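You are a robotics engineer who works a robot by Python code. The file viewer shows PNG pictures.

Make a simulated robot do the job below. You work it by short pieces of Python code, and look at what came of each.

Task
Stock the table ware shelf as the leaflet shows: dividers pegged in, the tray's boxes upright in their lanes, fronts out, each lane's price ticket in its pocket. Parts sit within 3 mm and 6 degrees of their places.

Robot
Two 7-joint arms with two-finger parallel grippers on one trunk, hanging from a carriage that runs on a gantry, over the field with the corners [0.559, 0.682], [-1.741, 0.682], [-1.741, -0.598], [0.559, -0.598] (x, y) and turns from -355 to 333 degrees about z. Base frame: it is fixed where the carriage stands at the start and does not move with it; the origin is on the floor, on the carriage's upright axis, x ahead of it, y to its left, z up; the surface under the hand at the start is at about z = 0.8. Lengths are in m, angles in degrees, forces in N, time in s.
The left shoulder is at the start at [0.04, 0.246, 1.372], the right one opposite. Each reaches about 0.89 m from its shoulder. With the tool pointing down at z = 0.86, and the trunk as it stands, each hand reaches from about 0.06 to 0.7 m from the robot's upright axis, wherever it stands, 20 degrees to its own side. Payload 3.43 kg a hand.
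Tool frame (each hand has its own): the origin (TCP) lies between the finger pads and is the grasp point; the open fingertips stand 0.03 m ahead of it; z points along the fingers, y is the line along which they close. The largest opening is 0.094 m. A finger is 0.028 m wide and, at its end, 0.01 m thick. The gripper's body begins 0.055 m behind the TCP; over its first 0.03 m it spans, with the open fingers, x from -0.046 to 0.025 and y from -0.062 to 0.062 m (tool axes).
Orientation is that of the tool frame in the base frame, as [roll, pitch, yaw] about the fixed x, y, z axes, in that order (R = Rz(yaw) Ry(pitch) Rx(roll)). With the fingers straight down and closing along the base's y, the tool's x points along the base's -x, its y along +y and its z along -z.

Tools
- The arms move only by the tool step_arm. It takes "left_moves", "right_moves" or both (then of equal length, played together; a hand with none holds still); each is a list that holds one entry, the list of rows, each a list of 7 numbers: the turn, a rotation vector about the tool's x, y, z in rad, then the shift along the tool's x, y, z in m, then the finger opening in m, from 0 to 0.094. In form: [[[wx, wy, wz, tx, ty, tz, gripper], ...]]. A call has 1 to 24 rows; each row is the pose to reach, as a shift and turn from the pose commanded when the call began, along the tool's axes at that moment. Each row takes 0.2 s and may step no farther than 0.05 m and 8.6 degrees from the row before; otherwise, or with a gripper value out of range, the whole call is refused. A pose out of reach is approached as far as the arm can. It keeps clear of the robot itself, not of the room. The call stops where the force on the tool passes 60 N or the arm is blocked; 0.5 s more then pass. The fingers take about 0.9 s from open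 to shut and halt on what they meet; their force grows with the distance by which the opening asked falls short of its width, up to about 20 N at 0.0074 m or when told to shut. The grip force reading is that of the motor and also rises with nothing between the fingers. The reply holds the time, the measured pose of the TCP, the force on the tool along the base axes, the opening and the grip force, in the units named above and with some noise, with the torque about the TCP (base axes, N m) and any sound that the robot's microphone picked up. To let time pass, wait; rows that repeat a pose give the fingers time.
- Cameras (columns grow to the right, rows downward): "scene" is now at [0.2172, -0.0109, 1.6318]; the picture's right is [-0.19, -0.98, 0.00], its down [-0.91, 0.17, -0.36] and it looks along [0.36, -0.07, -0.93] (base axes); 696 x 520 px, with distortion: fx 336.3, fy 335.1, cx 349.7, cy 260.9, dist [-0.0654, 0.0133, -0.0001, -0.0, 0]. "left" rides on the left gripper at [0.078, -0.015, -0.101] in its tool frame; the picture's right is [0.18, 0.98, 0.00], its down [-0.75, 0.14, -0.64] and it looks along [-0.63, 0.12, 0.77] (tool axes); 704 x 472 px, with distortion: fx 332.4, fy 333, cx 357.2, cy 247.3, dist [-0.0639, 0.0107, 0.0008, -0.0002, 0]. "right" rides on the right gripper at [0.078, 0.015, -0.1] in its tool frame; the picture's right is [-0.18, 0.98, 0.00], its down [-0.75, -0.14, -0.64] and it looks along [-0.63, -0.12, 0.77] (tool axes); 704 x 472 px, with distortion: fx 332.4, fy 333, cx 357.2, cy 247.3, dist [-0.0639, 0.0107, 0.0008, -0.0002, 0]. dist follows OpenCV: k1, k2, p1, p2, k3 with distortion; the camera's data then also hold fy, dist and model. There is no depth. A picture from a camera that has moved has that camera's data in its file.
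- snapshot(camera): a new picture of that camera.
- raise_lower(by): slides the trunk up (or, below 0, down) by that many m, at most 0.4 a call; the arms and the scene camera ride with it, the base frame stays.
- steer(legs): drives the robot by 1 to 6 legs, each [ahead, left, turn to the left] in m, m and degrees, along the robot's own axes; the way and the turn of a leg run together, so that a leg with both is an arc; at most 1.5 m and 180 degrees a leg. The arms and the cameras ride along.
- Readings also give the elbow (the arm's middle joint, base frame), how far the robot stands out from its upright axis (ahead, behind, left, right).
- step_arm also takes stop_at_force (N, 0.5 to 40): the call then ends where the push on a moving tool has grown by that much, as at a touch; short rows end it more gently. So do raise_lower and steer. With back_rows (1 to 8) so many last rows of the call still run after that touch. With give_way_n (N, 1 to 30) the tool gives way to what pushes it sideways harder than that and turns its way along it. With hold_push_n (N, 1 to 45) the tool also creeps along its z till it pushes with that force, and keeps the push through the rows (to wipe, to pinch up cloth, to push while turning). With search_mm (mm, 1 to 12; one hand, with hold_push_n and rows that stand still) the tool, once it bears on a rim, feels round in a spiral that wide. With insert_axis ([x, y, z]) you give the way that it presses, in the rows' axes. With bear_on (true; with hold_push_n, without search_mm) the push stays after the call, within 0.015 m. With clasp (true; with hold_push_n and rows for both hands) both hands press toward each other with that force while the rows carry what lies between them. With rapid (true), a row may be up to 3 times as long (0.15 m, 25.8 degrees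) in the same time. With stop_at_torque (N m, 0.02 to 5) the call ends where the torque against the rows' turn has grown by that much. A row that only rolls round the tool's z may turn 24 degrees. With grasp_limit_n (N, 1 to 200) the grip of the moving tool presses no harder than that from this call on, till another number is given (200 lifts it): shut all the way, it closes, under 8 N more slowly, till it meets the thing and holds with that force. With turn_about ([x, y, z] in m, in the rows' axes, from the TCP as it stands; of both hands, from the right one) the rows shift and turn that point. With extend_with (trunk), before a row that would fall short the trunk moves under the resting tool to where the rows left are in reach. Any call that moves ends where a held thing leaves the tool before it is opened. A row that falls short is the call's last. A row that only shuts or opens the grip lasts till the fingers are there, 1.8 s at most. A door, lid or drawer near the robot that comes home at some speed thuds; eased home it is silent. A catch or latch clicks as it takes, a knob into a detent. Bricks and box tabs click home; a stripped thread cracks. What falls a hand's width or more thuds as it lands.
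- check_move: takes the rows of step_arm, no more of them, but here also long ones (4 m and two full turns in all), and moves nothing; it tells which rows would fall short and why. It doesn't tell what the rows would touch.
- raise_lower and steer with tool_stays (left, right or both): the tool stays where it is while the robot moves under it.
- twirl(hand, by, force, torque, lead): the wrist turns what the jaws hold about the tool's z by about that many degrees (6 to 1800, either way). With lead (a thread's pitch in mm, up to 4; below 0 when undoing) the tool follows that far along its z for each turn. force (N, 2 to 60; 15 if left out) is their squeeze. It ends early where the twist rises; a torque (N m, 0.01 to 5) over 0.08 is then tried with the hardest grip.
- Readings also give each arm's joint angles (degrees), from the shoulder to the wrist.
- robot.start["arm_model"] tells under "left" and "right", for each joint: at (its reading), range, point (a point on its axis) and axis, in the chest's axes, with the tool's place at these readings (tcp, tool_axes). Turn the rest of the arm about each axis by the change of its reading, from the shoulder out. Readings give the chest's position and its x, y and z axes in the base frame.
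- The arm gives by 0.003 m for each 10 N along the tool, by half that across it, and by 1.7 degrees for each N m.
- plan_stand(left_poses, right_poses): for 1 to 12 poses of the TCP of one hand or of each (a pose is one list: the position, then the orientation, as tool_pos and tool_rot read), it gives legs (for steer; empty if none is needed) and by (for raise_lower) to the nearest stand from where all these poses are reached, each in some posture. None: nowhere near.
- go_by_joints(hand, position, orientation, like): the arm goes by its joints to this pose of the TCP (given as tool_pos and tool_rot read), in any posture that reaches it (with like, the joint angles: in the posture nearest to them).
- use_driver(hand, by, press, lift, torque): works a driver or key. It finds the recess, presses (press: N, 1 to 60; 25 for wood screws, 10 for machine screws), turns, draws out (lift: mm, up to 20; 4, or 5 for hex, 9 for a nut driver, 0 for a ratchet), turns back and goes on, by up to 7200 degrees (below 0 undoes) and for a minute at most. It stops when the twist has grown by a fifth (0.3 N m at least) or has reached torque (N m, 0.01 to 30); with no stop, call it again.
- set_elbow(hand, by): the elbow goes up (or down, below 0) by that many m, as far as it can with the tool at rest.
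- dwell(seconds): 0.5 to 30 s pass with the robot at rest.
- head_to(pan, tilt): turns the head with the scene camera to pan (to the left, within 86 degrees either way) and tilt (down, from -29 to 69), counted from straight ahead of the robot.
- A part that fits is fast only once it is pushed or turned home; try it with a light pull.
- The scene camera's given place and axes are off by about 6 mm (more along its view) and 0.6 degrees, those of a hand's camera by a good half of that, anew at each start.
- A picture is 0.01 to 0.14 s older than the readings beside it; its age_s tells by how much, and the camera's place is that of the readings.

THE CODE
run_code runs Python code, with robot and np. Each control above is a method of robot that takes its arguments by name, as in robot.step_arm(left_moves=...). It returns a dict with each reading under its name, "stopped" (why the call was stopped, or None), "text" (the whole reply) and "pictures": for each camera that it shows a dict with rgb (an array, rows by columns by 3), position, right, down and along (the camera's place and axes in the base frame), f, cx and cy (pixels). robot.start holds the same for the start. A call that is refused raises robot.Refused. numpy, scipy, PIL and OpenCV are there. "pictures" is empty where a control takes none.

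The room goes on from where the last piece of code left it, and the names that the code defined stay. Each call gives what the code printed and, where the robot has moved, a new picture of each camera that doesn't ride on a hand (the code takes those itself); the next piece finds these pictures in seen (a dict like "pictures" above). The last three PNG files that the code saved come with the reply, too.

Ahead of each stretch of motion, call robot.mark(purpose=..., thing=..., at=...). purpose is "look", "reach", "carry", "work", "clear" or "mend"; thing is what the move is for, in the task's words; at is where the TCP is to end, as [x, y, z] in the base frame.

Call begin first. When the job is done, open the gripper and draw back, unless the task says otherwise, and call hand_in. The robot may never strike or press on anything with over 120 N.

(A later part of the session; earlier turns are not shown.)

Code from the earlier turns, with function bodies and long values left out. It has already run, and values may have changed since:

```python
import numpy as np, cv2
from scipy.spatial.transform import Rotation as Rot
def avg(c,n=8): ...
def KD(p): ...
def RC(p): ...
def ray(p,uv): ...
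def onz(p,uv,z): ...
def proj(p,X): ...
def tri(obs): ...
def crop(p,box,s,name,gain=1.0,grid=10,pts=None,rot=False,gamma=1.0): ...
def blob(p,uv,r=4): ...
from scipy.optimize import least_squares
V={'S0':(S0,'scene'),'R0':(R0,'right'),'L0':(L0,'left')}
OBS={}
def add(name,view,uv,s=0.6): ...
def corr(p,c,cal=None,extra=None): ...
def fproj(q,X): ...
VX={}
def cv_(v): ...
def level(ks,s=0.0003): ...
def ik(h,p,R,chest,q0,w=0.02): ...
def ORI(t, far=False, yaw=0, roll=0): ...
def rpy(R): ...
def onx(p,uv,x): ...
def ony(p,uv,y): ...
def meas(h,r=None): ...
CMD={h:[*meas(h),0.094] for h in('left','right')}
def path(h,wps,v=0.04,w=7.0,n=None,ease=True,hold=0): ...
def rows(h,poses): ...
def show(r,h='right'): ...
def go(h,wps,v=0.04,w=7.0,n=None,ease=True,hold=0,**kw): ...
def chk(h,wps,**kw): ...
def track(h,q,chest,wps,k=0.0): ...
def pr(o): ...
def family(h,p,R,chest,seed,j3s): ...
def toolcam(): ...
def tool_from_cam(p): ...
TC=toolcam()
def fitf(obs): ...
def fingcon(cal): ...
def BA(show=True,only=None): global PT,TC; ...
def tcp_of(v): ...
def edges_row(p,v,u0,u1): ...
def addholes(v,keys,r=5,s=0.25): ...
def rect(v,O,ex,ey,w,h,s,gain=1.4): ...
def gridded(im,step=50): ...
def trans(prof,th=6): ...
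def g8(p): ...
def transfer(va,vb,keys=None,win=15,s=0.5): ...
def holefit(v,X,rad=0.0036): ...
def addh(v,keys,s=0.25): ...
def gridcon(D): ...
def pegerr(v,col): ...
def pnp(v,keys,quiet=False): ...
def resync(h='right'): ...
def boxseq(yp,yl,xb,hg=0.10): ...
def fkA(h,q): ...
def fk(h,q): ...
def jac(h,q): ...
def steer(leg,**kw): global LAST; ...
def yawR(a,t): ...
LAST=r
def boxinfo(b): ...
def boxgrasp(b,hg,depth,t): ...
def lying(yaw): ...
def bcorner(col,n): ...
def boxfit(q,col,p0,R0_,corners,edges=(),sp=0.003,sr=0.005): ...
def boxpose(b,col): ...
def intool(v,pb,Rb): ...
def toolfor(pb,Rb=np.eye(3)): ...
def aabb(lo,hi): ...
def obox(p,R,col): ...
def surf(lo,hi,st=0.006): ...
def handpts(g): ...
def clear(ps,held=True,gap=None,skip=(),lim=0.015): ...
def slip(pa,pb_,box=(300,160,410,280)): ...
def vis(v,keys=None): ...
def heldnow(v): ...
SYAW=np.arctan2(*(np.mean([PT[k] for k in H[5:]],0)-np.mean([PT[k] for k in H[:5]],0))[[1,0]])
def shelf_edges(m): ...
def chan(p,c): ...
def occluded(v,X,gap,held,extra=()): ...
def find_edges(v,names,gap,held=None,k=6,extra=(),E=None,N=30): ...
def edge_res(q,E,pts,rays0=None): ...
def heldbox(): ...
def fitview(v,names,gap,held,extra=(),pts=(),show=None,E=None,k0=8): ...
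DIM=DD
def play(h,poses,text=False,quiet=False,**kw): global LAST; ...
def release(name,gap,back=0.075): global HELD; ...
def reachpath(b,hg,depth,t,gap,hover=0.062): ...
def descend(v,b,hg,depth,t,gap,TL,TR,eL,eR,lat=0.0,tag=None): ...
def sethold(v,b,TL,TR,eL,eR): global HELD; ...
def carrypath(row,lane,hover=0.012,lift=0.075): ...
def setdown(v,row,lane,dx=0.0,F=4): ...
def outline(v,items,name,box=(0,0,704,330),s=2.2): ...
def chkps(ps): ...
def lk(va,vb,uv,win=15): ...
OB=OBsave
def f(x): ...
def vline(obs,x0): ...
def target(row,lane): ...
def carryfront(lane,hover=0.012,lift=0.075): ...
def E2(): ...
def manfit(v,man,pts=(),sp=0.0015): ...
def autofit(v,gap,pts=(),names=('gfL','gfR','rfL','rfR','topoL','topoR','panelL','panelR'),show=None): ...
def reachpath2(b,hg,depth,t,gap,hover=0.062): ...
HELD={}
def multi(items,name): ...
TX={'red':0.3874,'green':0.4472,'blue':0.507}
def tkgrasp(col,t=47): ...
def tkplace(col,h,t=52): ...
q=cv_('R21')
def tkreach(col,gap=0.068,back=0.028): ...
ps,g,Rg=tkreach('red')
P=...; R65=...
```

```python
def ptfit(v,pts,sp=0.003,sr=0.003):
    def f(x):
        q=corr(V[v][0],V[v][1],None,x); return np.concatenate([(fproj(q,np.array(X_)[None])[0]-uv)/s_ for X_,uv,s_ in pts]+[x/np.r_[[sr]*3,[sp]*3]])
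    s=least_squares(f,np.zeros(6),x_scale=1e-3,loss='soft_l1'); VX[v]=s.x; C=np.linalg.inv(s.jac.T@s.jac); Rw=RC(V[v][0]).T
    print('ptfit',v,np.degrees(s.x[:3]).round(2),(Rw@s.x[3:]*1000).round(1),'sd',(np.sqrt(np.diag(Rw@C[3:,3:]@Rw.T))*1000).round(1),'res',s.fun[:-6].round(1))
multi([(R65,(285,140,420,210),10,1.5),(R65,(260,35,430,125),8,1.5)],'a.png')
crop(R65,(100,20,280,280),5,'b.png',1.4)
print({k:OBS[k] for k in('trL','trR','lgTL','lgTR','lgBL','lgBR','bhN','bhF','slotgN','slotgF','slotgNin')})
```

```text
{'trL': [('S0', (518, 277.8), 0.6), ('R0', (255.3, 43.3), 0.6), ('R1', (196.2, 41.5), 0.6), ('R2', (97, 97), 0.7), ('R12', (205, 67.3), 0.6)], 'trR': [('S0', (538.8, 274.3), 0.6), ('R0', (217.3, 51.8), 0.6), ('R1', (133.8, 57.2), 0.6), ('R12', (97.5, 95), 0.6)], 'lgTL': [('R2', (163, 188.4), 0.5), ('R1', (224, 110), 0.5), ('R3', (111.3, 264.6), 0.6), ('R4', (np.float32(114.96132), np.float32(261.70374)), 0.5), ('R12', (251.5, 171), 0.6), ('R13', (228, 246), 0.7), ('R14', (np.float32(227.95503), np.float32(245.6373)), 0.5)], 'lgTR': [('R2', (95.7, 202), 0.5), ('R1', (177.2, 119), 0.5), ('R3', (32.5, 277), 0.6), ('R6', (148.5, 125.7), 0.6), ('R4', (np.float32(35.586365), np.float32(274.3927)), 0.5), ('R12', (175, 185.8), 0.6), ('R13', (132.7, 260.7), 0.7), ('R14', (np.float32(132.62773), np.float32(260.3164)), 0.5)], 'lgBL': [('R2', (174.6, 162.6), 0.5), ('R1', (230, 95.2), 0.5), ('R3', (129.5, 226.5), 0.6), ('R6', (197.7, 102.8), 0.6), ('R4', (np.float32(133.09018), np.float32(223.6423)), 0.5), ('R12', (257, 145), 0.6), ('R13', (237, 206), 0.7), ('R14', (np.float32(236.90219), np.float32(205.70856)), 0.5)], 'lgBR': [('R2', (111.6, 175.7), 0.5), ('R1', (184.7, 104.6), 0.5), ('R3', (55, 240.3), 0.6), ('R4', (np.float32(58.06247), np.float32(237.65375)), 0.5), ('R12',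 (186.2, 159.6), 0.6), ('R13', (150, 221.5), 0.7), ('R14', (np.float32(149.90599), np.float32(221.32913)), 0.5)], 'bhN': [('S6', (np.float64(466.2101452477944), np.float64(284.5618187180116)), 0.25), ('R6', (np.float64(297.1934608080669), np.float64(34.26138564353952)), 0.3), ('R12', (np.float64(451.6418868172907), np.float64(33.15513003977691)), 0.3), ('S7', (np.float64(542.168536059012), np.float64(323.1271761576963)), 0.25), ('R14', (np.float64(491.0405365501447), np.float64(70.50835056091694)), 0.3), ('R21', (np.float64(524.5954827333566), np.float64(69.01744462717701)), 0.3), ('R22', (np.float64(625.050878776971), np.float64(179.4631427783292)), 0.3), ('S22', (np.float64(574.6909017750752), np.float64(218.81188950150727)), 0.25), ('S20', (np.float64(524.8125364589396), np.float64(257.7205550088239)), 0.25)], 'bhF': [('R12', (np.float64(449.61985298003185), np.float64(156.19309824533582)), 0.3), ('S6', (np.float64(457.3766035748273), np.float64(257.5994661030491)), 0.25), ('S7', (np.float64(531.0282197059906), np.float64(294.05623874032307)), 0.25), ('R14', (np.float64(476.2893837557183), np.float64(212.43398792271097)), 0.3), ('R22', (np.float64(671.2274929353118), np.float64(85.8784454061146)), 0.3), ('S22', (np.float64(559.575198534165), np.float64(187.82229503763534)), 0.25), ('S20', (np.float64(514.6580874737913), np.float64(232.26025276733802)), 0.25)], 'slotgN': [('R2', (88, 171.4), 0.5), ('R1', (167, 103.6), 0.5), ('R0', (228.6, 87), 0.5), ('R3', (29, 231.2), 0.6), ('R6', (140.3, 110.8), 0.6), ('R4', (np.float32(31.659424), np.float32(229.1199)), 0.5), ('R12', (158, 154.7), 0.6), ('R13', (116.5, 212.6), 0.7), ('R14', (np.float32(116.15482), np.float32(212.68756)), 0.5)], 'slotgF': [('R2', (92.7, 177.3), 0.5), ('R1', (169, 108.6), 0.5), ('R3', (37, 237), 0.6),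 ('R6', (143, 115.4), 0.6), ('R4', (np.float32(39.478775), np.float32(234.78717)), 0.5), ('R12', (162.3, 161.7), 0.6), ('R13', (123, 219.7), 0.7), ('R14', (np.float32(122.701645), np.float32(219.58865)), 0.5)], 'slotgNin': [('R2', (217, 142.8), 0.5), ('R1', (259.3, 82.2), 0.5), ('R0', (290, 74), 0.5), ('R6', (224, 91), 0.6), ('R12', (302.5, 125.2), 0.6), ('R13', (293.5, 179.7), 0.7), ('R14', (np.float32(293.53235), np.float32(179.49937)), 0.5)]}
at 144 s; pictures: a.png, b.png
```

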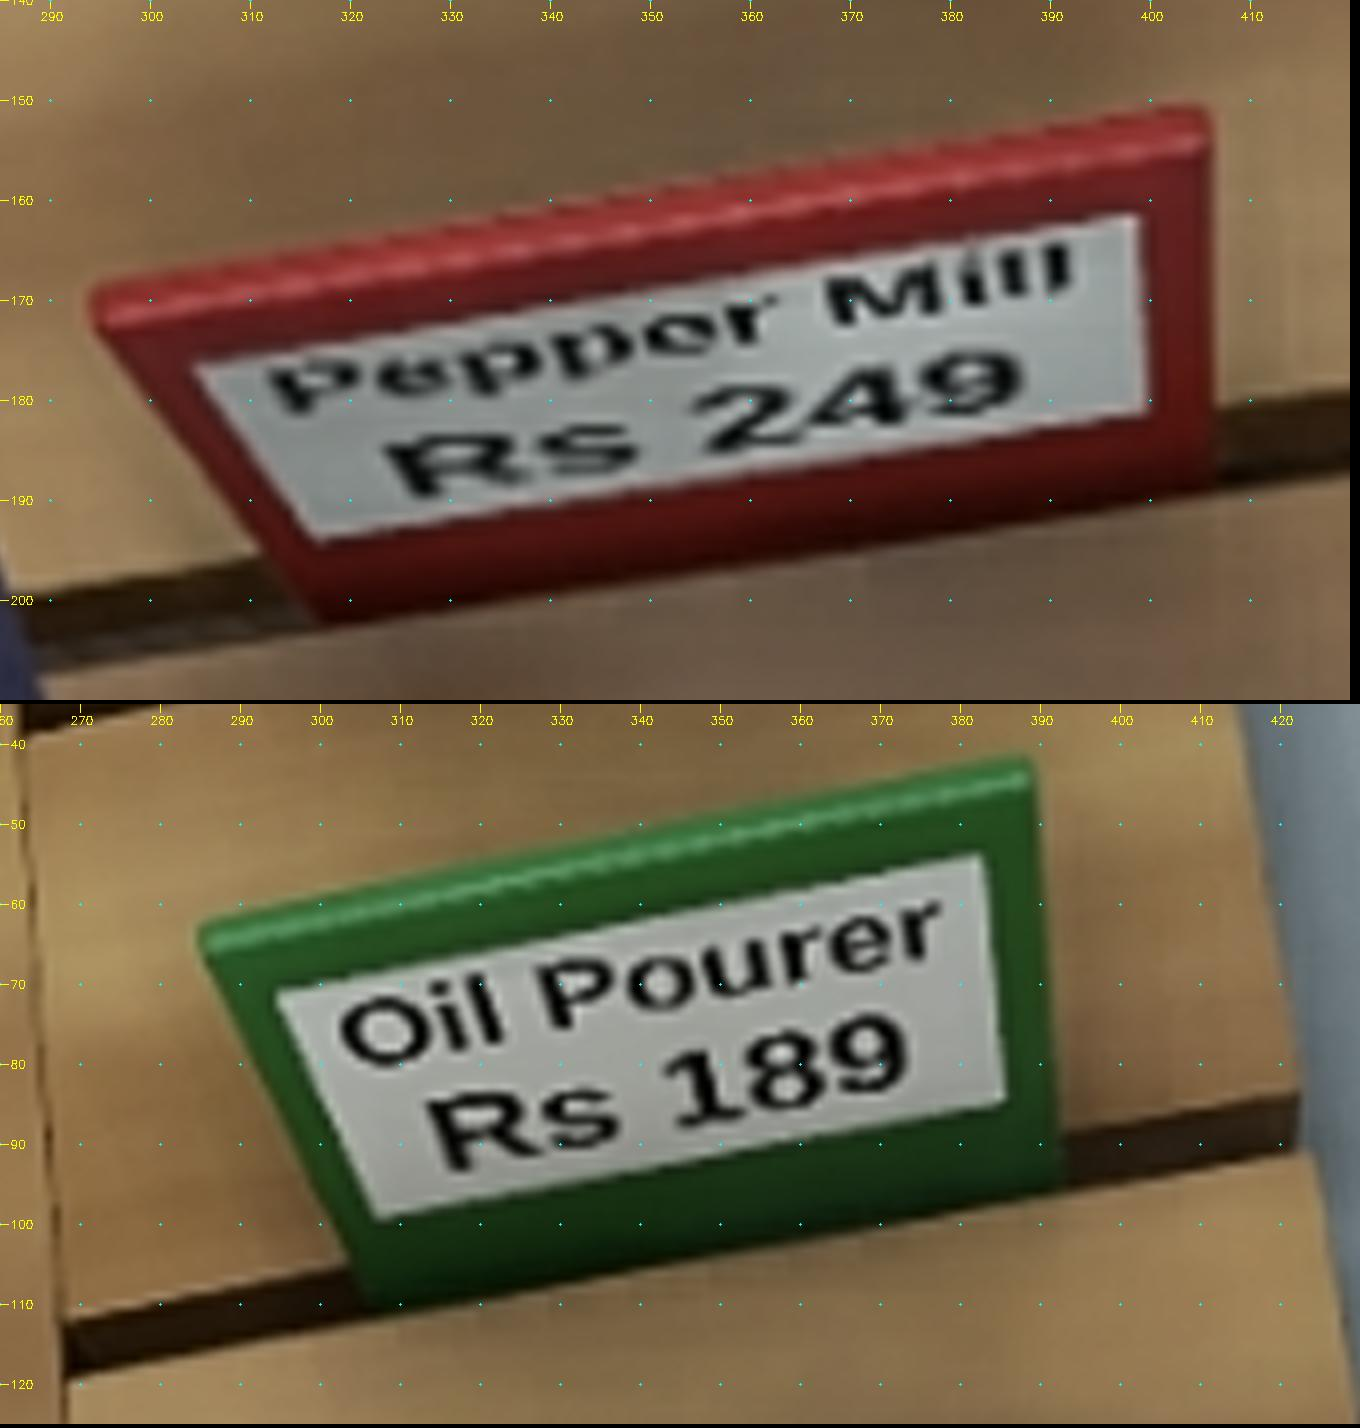

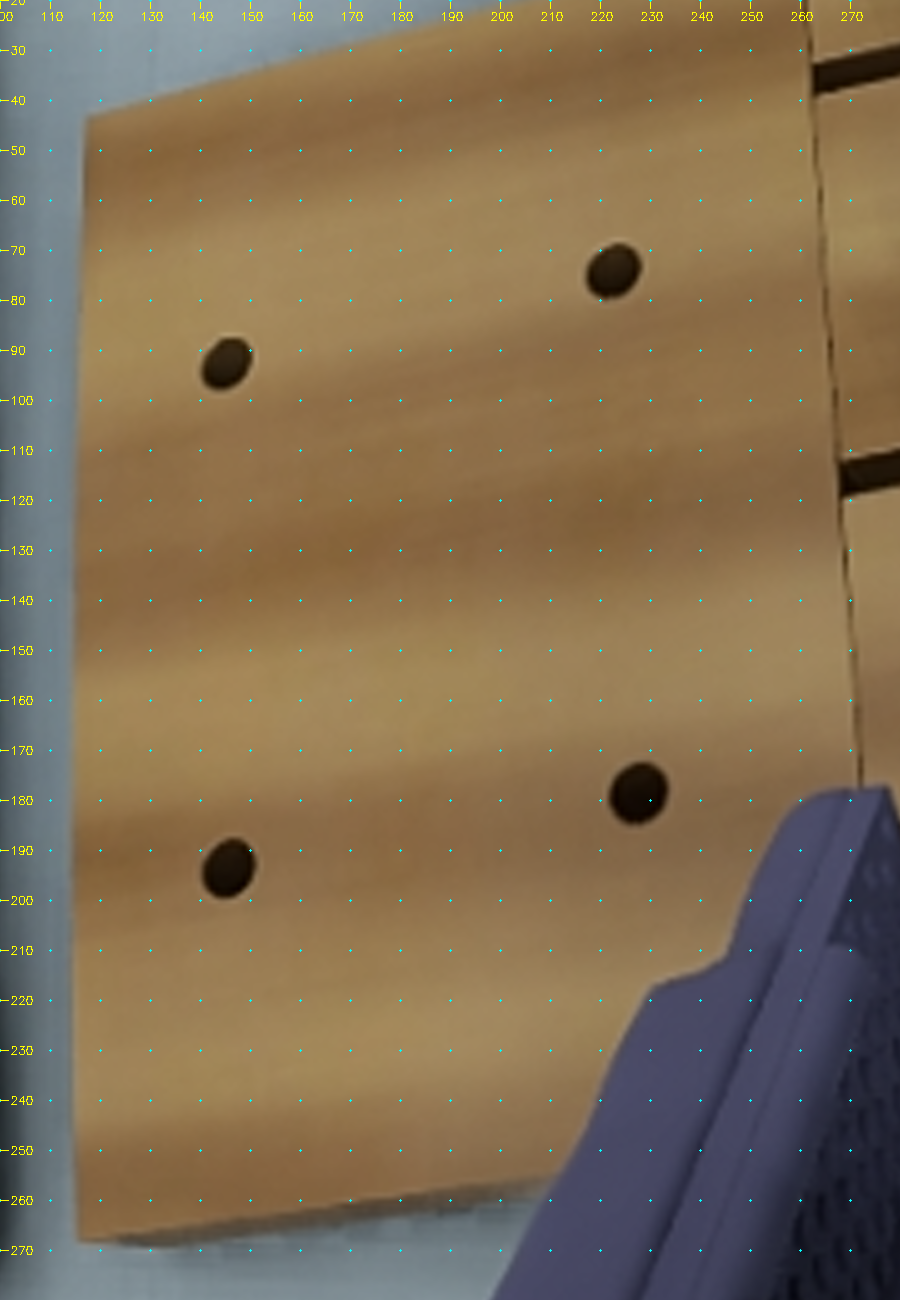

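```python
from scipy.ndimage import map_coordinates
def quad(p,C,r=2.5,n=24):
    """refine the 4 corners (TL,TR,BR,BL) of the white label by its edges"""
    g=p['rgb'].min(2).astype(float); C=np.array(C,float)
    for it in range(3):
        L=[]; c=C.mean(0)
        for i in range(4):
            a,b=C[i],C[(i+1)%4]; t=(b-a)/np.linalg.norm(b-a); nr=np.array([-t[1],t[0]]); nr*=np.sign(nr@((a+b)/2-c)); P=[]
            for s in np.linspace(0.1,0.9,n):
                o=a+(b-a)*s; d=np.linspace(-r,r,41); w=map_coordinates(g,[o[1]+nr[1]*d,o[0]+nr[0]*d],order=3,mode='nearest'); gr=-np.gradient(w); k=gr.argmax()
                if 2<k<38:
                    m=slice(max(k-6,0),k+7); ww=np.clip(gr[m]-0.4*gr[k],0,None); P.append(o+nr*(ww@d[m])/ww.sum())
            if len(P)<5: L.append((nr,nr@a)); continue
            vx,vy,x0,y0=cv2.fitLine(np.array(P,np.float32),cv2.DIST_HUBER,0.3,0.01,0.01).ravel(); nn=np.array([-vy,vx]); L.append((nn,nn@[x0,y0]))
        C=np.array([np.linalg.solve(np.array([L[i-1][0],L[i][0]]),[L[i-1][1],L[i][1]]) for i in range(4)])
    return C
Cr=quad(R65,[(304.2,176.4),(398.8,161.2),(400,181),(316.7,194.2)]); Cg=quad(R65,[(294.3,70.8),(382.7,53.6),(385.8,84.5),(307,99.5)]); print(Cr.round(2),Cg.round(2))
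hN=blob(R65,(145.7,193.6),8); hF=blob(R65,(145.3,92.6),8); h2N=blob(R65,(227.6,178.5),8); h2F=blob(R65,(222.7,74),8)
pts=[(PT['bhN'],hN,0.4),(PT['bhF'],hF,0.4),(PT['slotgN'],(424,91),0.6),(PT['slotgF'],(422.6,83.6),0.6),(PT['slotgNin'],(267.8,119.3),0.6),(PT['slotbNin'],(262.5,39.2),0.6),(PT['brdFL'],(117.2,43.3),0.8),(PT['lgTL'],Cg[0],0.5),(PT['lgTR'],Cg[1],0.5),(PT['lgBR'],Cg[2],0.8),(PT['lgBL'],Cg[3],0.8)]
ptfit('R65',pts); q=cv_('R65'); print(onz(q,[hN,hF,h2N,h2F],0.8154).round(4))
# label corners again from all close views
def ftri(obs):
    X0=tri(obs)[0]; s=least_squares(lambda X_:np.concatenate([fproj(a,X_[None])[0]-b for a,b in obs]),X0,x_scale=1e-3); return s.x,np.abs(s.fun).max()
LG={}
for v in('R2','R3','R12','R13'):
    C0=[dict((o[0],o[1]) for o in OBS[k])[v] for k in('lgTL','lgTR','lgBR','lgBL')]; LG[v]=quad(V[v][0],C0)
LG['R65']=Cg
XG=[ftri([(cv_(v),LG[v][i]) for v in LG]) for i in range(4)]
for a in XG: print(a[0].round(4),round(a[1],2))
LR={'R65':Cr,'R13':quad(V['R13'][0],[(143.5,121),(21.5,149.7),(57,111),(166.8,82.6)])}
XR=[ftri([(cv_(v),LR[v][i]) for v in LR]) for i in range(4)]
for a in XR: print(a[0].round(4),round(a[1],2))
```

```text
[[304.   176.63]
 [398.54 161.17]
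 [399.91 181.18]
 [316.15 193.8 ]] [[294.28  71.19]
 [382.87  53.57]
 [385.64  84.56]
 [306.96  99.24]]
ptfit R65 [-0.05 -0.16 -0.06] [-0.7 -1.9 -1.9] sd [0.6 0.7 0.6] res [-0.5  0.   0.1 -0.3 -1.5 -0.1 -0.4 -0.6  0.9  0.8 -0.4 -0.2 -0.4  0.8
  1.  -0.3  0.8  0.  -1.7  0.5  0.9  0.2]
[[ 0.4042 -0.3385  0.8154]
 [ 0.479  -0.3385  0.8154]
 [ 0.4042 -0.3986  0.8154]
 [ 0.4788 -0.3986  0.8154]]
[ 0.4443 -0.4575  0.8482] 0.28
[ 0.4442 -0.5055  0.8483] 0.28
[ 0.4418 -0.5055  0.8243] 0.22
[ 0.4419 -0.4574  0.8243] 0.4
[ 0.3844 -0.4575  0.8481] 0.05
[ 0.3844 -0.5055  0.8483] 0.08
[ 0.382  -0.5056  0.8239] 0.09
[ 0.382  -0.4574  0.8244] 0.08
at 144 s; pictures: none, as the robot has not moved
```

```python
TX={'red':0.3864,'green':0.4463,'blue':0.5062}; XA,ZA=0.0125,0.0213
def tkgrasp(col,t=47):
    R=ORI(t,1); return np.array([TX[col],-0.4815,0.852])-R@[XA,0,ZA],R
LAB=np.array([[-0.0016,0.024,-0.004],[-0.0016,-0.024,-0.004],[-0.0016,-0.024,-0.0281],[-0.0016,0.024,-0.0281]])
def tkin(v,col,gap=0.067):
    g,Rg=tkgrasp(col); pt,Rt=tcp_of(v); d=g-pt; p,R,_=CMD['right']; Rn=Rg@Rt.T@R
    print('move',(d*1000).round(1),'turn',np.degrees(Rot.from_matrix(Rg@Rt.T).as_rotvec()).round(2))
    return path('right',[(p+d*[0.4,0.9,0.4],Rn,gap),(p+d,Rn,gap)],v=0.014,hold=1)
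def tkfit(q,C,p0,R0_,sp=0.003,sr=0.02,extra=()):
    def f(x):
        R=Rot.from_rotvec(x[:3]).as_matrix()@R0_; p=p0+x[3:]; f.out=(p,R)
        return np.concatenate([((fproj(q,p+LAB@R.T)-C)/0.2).ravel()]+[(fproj(q,(p+R@a)[None])[0]-uv)/s_ for a,uv,s_ in extra]+[x[:3]/sr,x[3:]/sp])
    s=least_squares(f,np.zeros(6),x_scale=1e-3); f(s.x); sd=np.sqrt(np.diag(np.linalg.inv(s.jac.T@s.jac)))
    print('tkfit',np.degrees(s.x[:3]).round(2),(s.x[3:]*1000).round(1),'sd',np.degrees(sd[:3]).round(2),(sd[3:]*1000).round(1),'res',(s.fun[:8]*0.2).round(1),s.fun[8:-6].round(1)); return f.out
resync(); ps=tkin('R65','red'); r=play('right',ps)
R66=avg('right',10); V['R66']=(R66,'right')
RT0=Rot.from_euler('y',5.7,degrees=True).as_matrix()
P=fproj(cv_('R66'),np.array([TX['red'],-0.4815,0.852])+LAB@RT0.T); print(P.round(1))
crop(R66,(230,110,500,310),5,'a.png',1.4,pts=P)
```

```text
move [ 13.7   3.2 -18.6] turn [-0.66 -0.07 -0.57]
t 144.7 stop None pos [0.3597, -0.4789, 0.8592] err mm [-3.8  1.9  1.5] rot err [ 0.11 -0.03  0.19] F [0.3, 0.3, -0.8] T [0.02, -0.01, -0.01] gap 0.0672 0.1 q [102.3, 112.7, -116.8, 101.0, -29.6, 2.7, -103.6] chest [-0.04, 0.174, 1.1519]
[[307.9 187.5]
 [414.3 169.7]
 [412.6 190.7]
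 [320.5 205.6]]
at 145 s; pictures: scene, a.png
```

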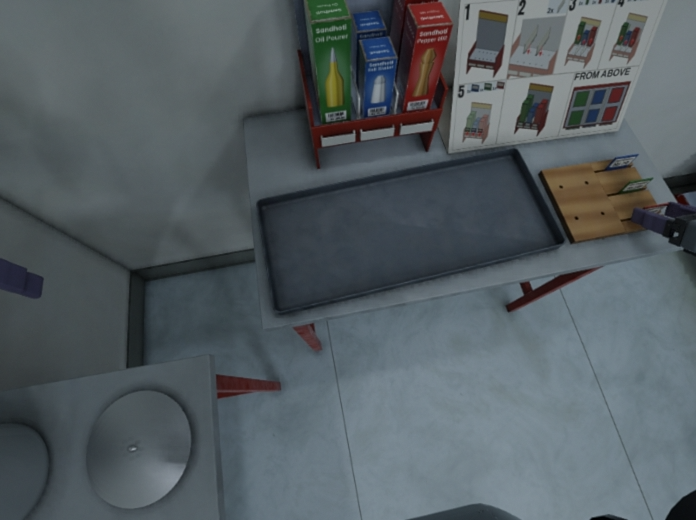

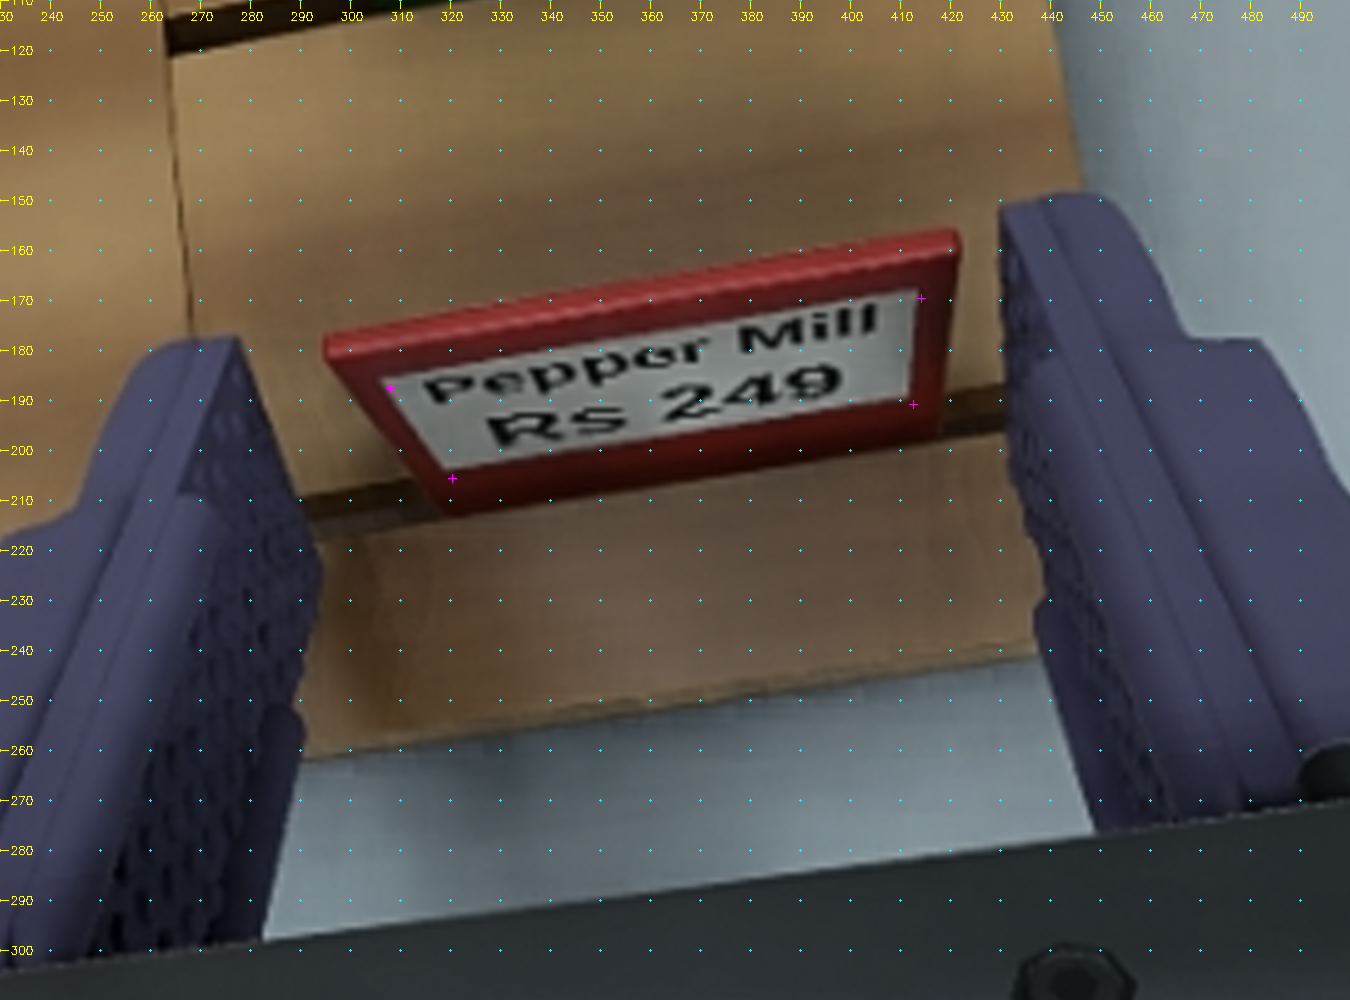

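```python
def tk_in_tool(v,C0,p0=None,R0_=None,sr=0.01):
    C=quad(V[v][0],C0)
    if p0 is None: p0=np.array([XA,0,ZA]); R0_=ORI(47,1).T@RT0
    p,R=tkfit(TC,C,p0,R0_,sp=0.005,sr=sr); dn=-R[:,2]
    print('top in tool',(p*1000).round(1),'hang angle %.1f'%np.degrees(np.arctan2(-dn[0],dn[2])),'y axis',R[:,1].round(3)); return p,R,C
pk,Rk,Ck=tk_in_tool('R66',[(306,186),(413.5,167.5),(412,189),(319,204)])
def on_y(uv,y):
    d=ray(TC,[uv])[0]; return TC['position']+d*(y-TC['position'][1])/d[1]
def on_zt(uv,z):
    d=ray(TC,[uv])[0]; return TC['position']+d*(z-TC['position'][2])/d[2]
for n,uv in(('Lnear',(277.5,177.3)),('Lfar',(294.5,224)),('Rnear',(430,151))): print(n,(on_zt(uv,0.03)*1000).round(1),(on_y(uv,-0.0336 if n[0]=='L' else 0.0336)*1000).round(1))
```

```text
tkfit [0.52 0.02 0.23] [1.2 2.5 2.7] sd [0.22 0.23 0.13] [0.2 0.1 0.3] res [ 0.  -0.1 -0.1  0.1  0.1 -0.1 -0.   0.1] []
top in tool [13.7  2.5 24. ] hang angle 52.7 y axis [ 0.004 -1.    -0.009]
Lnear [ 13.6 -34.4  30. ] [ 14.6 -33.6  27.8]
Lfar [-13.  -34.4  30. ] [-11.6 -33.6  27.8]
Rnear [13.8 34.7 30. ] [17.1 33.6 22.9]
at 145 s; pictures: none, as the robot has not moved
```

```python
resync(); p,R,g=CMD['right']; d=R@np.array([0.001,0.0017,0.0028])
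r=play('right',[(p+d,R,g),(p+d,R,g)])
R67=avg('right',6); V['R67']=(R67,'right')
pk,Rk,Ck=tk_in_tool('R67',lk('R66','R67',Ck,9))
if pk[2]<0.0235 and abs(pk[1])<0.003:
    r=play('right',[(p+d,R,0.04)],grasp_limit_n=12)
    R68=avg('right',8); V['R68']=(R68,'right')
    pk,Rk,Ck=tk_in_tool('R68',lk('R67','R68',Ck,9))
    crop(R68,(230,110,500,310),5,'a.png',1.4,pts=Ck)
```

```text
t 145.4 stop None pos [0.3633, -0.4793, 0.8586] err mm [0.9 1.3 0.6] rot err [ 0.18 -0.03  0.36] F [-0.4, -1.0, 0.3] T [0.02, -0.02, 0.02] gap 0.0672 0.0 q [102.3, 112.0, -117.0, 100.3, -29.4, 2.8, -103.4] chest [-0.0401, 0.1741, 1.1519]
tkfit [0.63 0.05 0.1 ] [-0.8  1.4  0.2] sd [0.22 0.22 0.14] [0.2 0.1 0.3] res [-0.  -0.  -0.1  0.   0.1  0.   0.  -0. ] []
top in tool [11.7  1.4 21.5] hang angle 52.7 y axis [ 0.002 -1.    -0.011]
t 146.6 stop None pos [0.3635, -0.4795, 0.8586] err mm [1.1 1.1 0.6] rot err [ 0.25 -0.13  0.23] F [-0.4, -0.2, 3.2] T [0.05, -0.02, -0.01] gap 0.0553 10.7 q [102.3, 112.0, -117.0, 100.3, -29.3, 3.0, -103.3] chest [-0.04, 0.174, 1.1519]
tkfit [ 0.39 -0.65  0.08] [-0.9  0.1 -0. ] sd [0.22 0.23 0.14] [0.2 0.1 0.3] res [-0.1  0.1  0.   0.  -0.  -0.   0.1 -0.1] []
top in tool [11.6  0.1 21.3] hang angle 53.4 y axis [ 0.001 -1.    -0.007]
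at 147 s; pictures: scene, a.png
```

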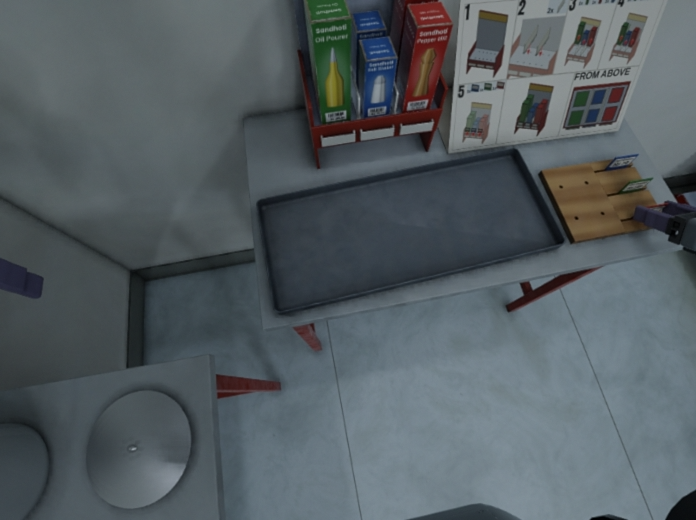

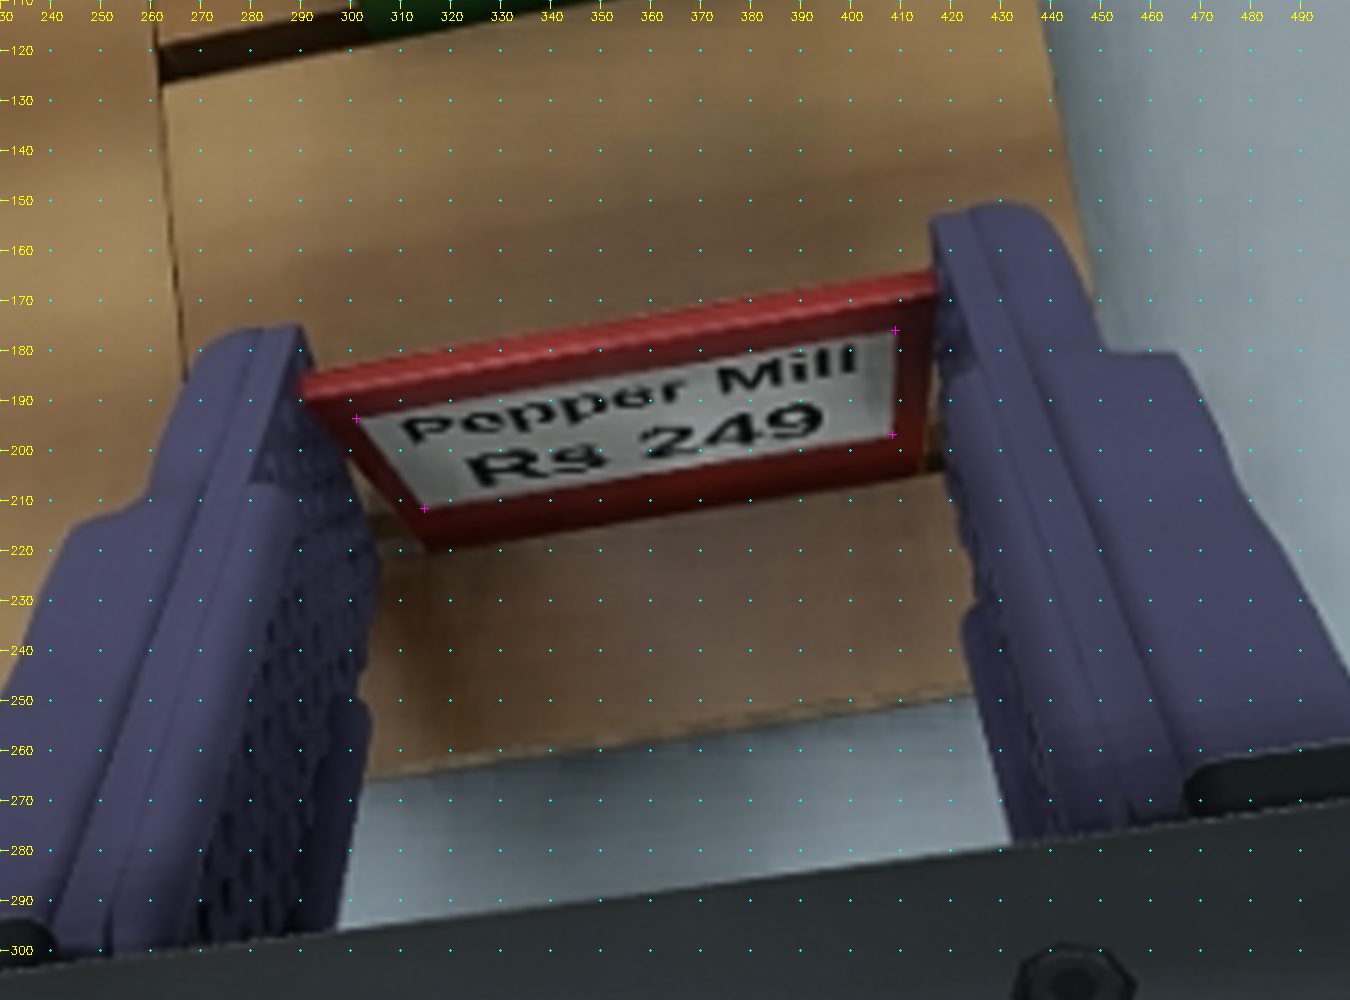

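```python
resync(); p,R,g=CMD['right']; up=RT0[:,2]
pl,Rp=tkplace('red',0.006)
robot.mark(purpose='carry',thing='red price ticket (Pepper Mill)',at=pl.tolist())
r=play('right',[(p+up*s,R,g) for s in(0.004,0.012,0.024,0.034)])
R69=avg('right',8); V['R69']=(R69,'right')
pk,Rk,Ck=tk_in_tool('R69',Ck)
crop(R69,(270,140,440,250),8,'a.png',1.5,pts=fproj(TC,pk+np.array([[-0.0015,0.028,-0.052],[-0.0015,-0.028,-0.052],[-0.0015,0.028,0],[-0.0015,-0.028,0]])@Rk.T))
```

```text
t 147.9 stop None pos [0.3664, -0.479, 0.8907] err mm [-0.5  0.5 -1.7] rot err [ 0.11 -0.03  0.19] F [0.1, -0.4, -0.6] T [0.01, 0.03, -0.03] gap 0.0553 10.5 q [101.3, 112.8, -110.3, 102.1, -34.9, 2.7, -101.9] chest [-0.0401, 0.1741, 1.1519]
tkfit [ 0.35 -0.67  0.03] [-0.8  0.1 -0.1] sd [0.22 0.23 0.14] [0.2 0.1 0.3] res [-0.1  0.1  0.   0.  -0.  -0.   0.1 -0.1] []
top in tool [11.7  0.1 21.2] hang angle 53.4 y axis [ 0.001 -1.    -0.006]
at 148 s; pictures: scene, a.png
```

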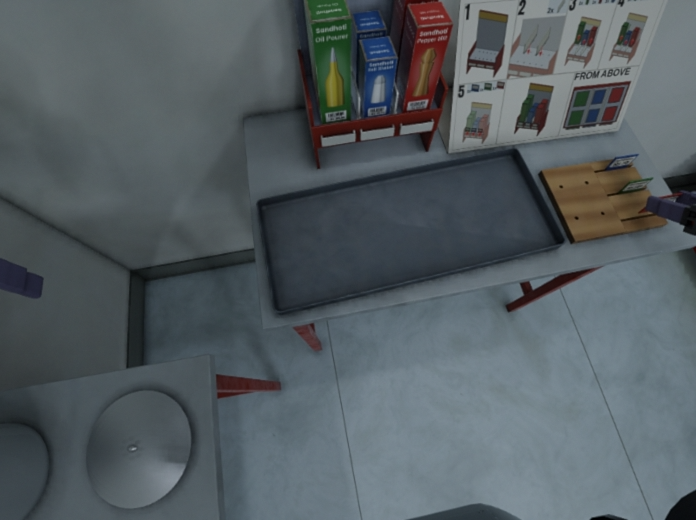

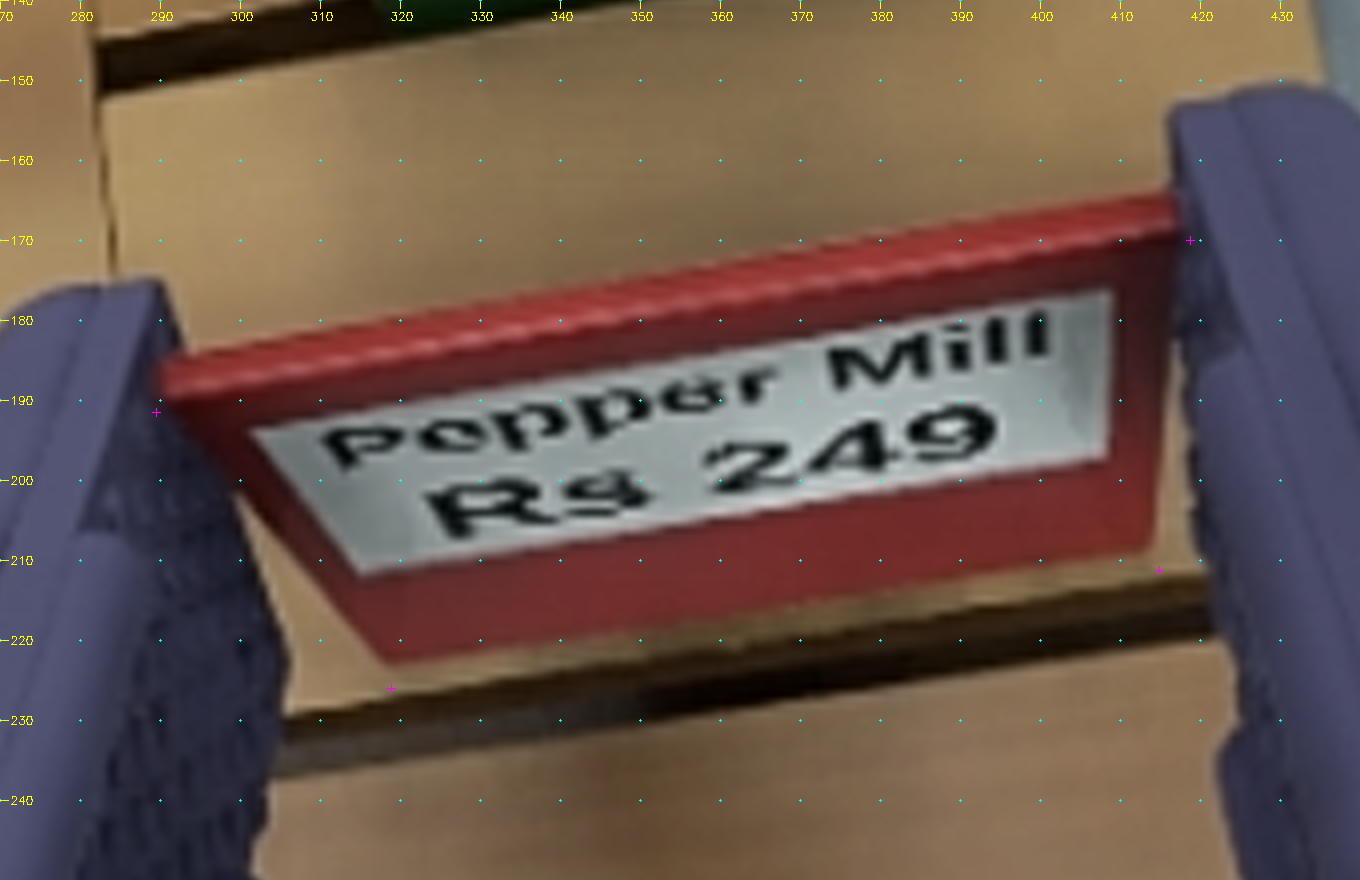

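```python
def intk(uv,axis,val,pk=pk,Rk=Rk):
    o=Rk.T@(TC['position']-pk); d=Rk.T@ray(TC,[uv])[0]; return (o+d*(val-o[axis])/d[axis])*1000
for uv in((300,182.8),(400,166.3),(300,188.6),(400,171.8)): print(intk(uv,2,0).round(1))
print(intk((318,223),1,0.0278).round(1),intk((414,208.3),1,-0.0278).round(1), intk((318,223),2,-0.052).round(1),intk((414,208.3),2,-0.052).round(1))
# pocket geometry from the close pictures
for k in('pR_topL','pR_wallbackR','pR_wallbackL','pM_topR','pM_topL','pL_topR','pocketR_outer_top_R','pocketL_outer_top_L'): print(k,PT[k].round(4),[o[0] for o in OBS[k]])
```

```text
[ 1.7 23.   0. ]
[  1.6 -20.6   0. ]
[-1.  23.2  0. ]
[ -0.9 -20.2   0. ]
[ -0.4  27.8 -49.6] [  0.2 -27.8 -51.7] [  0.4  28.3 -52. ] [  0.3 -27.8 -52. ]
pR_topL [ 0.6143 -0.0151  0.9043] ['R6', 'R1', 'R0', 'L0']
pR_wallbackR [ 0.6215 -0.0787  0.9052] ['R6', 'R1', 'R0']
pR_wallbackL [ 0.6212 -0.0171  0.9054] ['R6', 'R1', 'R0']
pM_topR [ 0.6153 -0.0032  0.904 ] ['R6', 'R1', 'R0', 'L0']
pM_topL [0.6141 0.0615 0.905 ] ['R6', 'R0', 'L0']
pL_topR [0.6154 0.072  0.9032] ['R0', 'L0']
pocketR_outer_top_R [ 0.6153 -0.0792  0.9038] ['S0', 'R0', 'L0', 'R1', 'R6']
pocketL_outer_top_L [0.616  0.1382 0.9033] ['S0', 'R0', 'L0']
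at 148 s; pictures: none, as the robot has not moved
```

```python
CH={'rR_bo':[('R8',(56.5,69.3)),('R7',(431,146.7)),('R55',(683.3,418.3)),('R58',(625.7,322.7))],
'rR_bi':[('R8',(60.3,67.7)),('R7',(434.3,146.3)),('R55',(679.3,419)),('R58',(622.6,323.2)),('R10',(7,72.5))],
'rR_fi':[('R8',(53.3,57.5)),('R55',(684.6,427)),('R58',(626.5,329))],
'rL_bi':[('R8',(163.3,39)),('R10',(124,37.7)),('R7',(501.6,134.8))],
'rL_bo':[('R8',(167.5,37.3)),('R10',(129.3,36)),('R7',(504.6,134.5))],
'rL_fi':[('R8',(157.3,27)),('R10',(116,24)),('R7',(501.6,129.3))],
'bR_bo':[('R8',(193.2,31)),('R10',(158,28.3)),('R7',(519.5,132.3))],
'bR_bi':[('R8',(197.3,29.5)),('R10',(163.3,26.7)),('R7',(522.5,132))],
'bR_fi':[('R8',(191.8,17.5)),('R10',(156.5,12.3)),('R7',(523.3,126))],
'r_lipL':[('R8',(158.5,20)),('R10',(117,15.3)),('R7',(505.7,126.7))],
'b_lipR':[('R8',(184,12.5)),('R10',(146.6,7)),('R7',(520.5,124.3))],
'r_lipR':[('R8',(44.7,53.4)),('R55',(691.6,430.5)),('R58',(631.7,331)),('R7',(430.5,139))]}
for k,o in CH.items():
    X_,e=ftri([(cv_(v),np.array(uv)) for v,uv in o]); print(k,X_.round(4),round(e,1))
print(onz(cv_('R7'),[(591,121.5),(593.8,121),(606.3,119.5),(609.3,119)],0.9055).round(4))
print([ (v,np.round(VX.get(v,np.zeros(6))*1000,1).tolist()) for v in('R7','R8','R10')], SYAW)
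```

```text
rR_bo [ 0.6218 -0.0794  0.9039] 0.8
rR_bi [ 0.6217 -0.0767  0.9041] 1.0
rR_fi [ 0.6169 -0.0778  0.9022] 0.5
rL_bi [ 0.6219 -0.0175  0.9041] 0.3
rL_bo [ 0.6218 -0.015   0.9042] 0.3
rL_fi [ 0.6169 -0.0179  0.9033] 0.1
bR_bo [ 0.622  -0.0019  0.9042] 0.3
bR_bi [6.219e-01 5.000e-04 9.045e-01] 0.3
bR_fi [6.169e-01 4.000e-04 9.039e-01] 0.3
r_lipL [ 0.6143 -0.015   0.9043] 0.2
b_lipR [ 0.6144 -0.0022  0.9039] 0.4
r_lipR [ 0.6142 -0.0796  0.9035] 0.9
[[0.6215 0.0589 0.9055]
 [0.6214 0.0613 0.9055]
 [0.6218 0.0722 0.9055]
 [0.6217 0.0747 0.9055]]
[('R7', [-0.1, 0.4, 0.2, 0.3, 0.0, -0.0]), ('R8', [0.1, -0.0, 0.6, 0.7, -0.8, 0.4]), ('R10', [0.2, 0.1, 0.2, -0.4, -0.7, -0.0])] -0.001457864827207352
at 148 s; pictures: none, as the robot has not moved
```

```python
PY={'green':0.1052,'blue':0.0300,'red':-0.0474}; LEAN=2.0; TH=0.052
RL=Rot.from_euler('z',SYAW).as_matrix()@Rot.from_euler('y',LEAN,degrees=True).as_matrix()
def footx(col,z): return 0.6199+(z-0.927)*np.tan(np.radians(LEAN))-SYAW*(PY[col]+0.02)
def settk(p,R):
    global TK
    dn=-R[:,2]; a=np.arctan2(-dn[0],dn[2]); bz=np.array([np.sin(a),0,-np.cos(a)]); by=np.array([0,-1.,0]); TK=(p.copy(),np.c_[np.cross(by,bz),by,bz])
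def tktool(foot):
    R=RL@TK[1].T; return np.array(foot)+RL[:,2]*TH-R@TK[0],R
def tknow(v):
    pt,Rt=tcp_of(v); top=pt+Rt@TK[0]; R=Rt@TK[1]; return top-R[:,2]*TH,R
def tkclear(ps,gap=0.0553,skip=()):
    global HELD
    DIM['tk']=(0.003,0.056,TH); HELD=dict(col='tk',R=TK[1],p=TK[0]-TK[1][:,2]*TH); clear(ps,gap=gap,lim=0.02,skip=skip); HELD={}
def tkcarry(col,pre=(),foot=(0.609,0.916)):
    hv,Rp=tktool([foot[0],PY[col],foot[1]]); p,R,g=CMD['right']; p1=pre[-1][0] if pre else p
    rv=Rot.from_matrix(R.T@Rp).as_rotvec(); Rs=lambda s:R@Rot.from_rotvec(rv*s).as_matrix()
    return path('right',list(pre)+[(p1+[0.012,0.045,0.04],Rs(0.1),g),((p1[0]*0.4+0.55*0.6,(p1[1]+hv[1])/2,0.972),Rs(0.6),g),(hv+[-0.026,-0.03,0.004],Rp,g),(hv,Rp,g)],v=0.042,hold=1)
settk(pk,Rk); OB.pop('t_red'); resync(); ps=tkcarry('red'); print(len(ps),np.array([p_[0] for p_ in ps]).round(3).tolist()); tkclear(ps)
if chkps(ps):
    r=play('right',ps)
    R70=avg('right',10); V['R70']=(R70,'right')
    pk,Rk,Ck=tk_in_tool('R70',Ck)
    crop(R70,(0,0,704,472),2,'b.png',1.3,grid=0)
    crop(R70,(230,110,500,310),5,'a.png',1.4)
```

```text
16 [[0.369, -0.466, 0.905], [0.377, -0.438, 0.929], [0.389, -0.408, 0.941], [0.406, -0.377, 0.952], [0.427, -0.345, 0.961], [0.448, -0.313, 0.967], [0.468, -0.28, 0.971], [0.485, -0.246, 0.973], [0.5, -0.212, 0.974], [0.514, -0.176, 0.975], [0.528, -0.141, 0.976], [0.544, -0.107, 0.976], [0.562, -0.075, 0.976], [0.579, -0.055, 0.974], [0.587, -0.047, 0.972], [0.587, -0.047, 0.972]]
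clearances: {'fing-sideR': (np.float64(3.2), 15), 'held-rail': (np.float64(10.2), 15), 'fing-d2': (np.float64(11.5), 15), 'held-pockets': (np.float64(11.5), 15), 'held-floor': (np.float64(11.5), 15), 'fing-red_front': (np.float64(11.8), 15), 'held-sideR': (np.float64(14.4), 15), 'held-red_front': (np.float64(18.7), 15)}
every row is in reach
t 151.3 stop None pos [0.5848, -0.0493, 0.9736] err mm [-2.2 -2.   1.5] rot err [ 0.06 -0.03  0.46] F [0.3, 0.4, 0.1] T [-0.04, 0.0, 0.0] gap 0.0553 11.6 q [101.2, 48.9, -104.2, 109.7, -52.2, -38.4, -39.5] chest [-0.0393, 0.1736, 1.1547]
tkfit [ 0.38 -0.68  0.07] [-0.9  0.1 -0.1] sd [0.22 0.23 0.14] [0.2 0.1 0.3] res [-0.1  0.1  0.   0.   0.  -0.   0.  -0.1] []
top in tool [11.6  0.1 21.2] hang angle 53.4 y axis [ 0.001 -1.    -0.007]
at 151 s; pictures: scene, b.png, a.png
```

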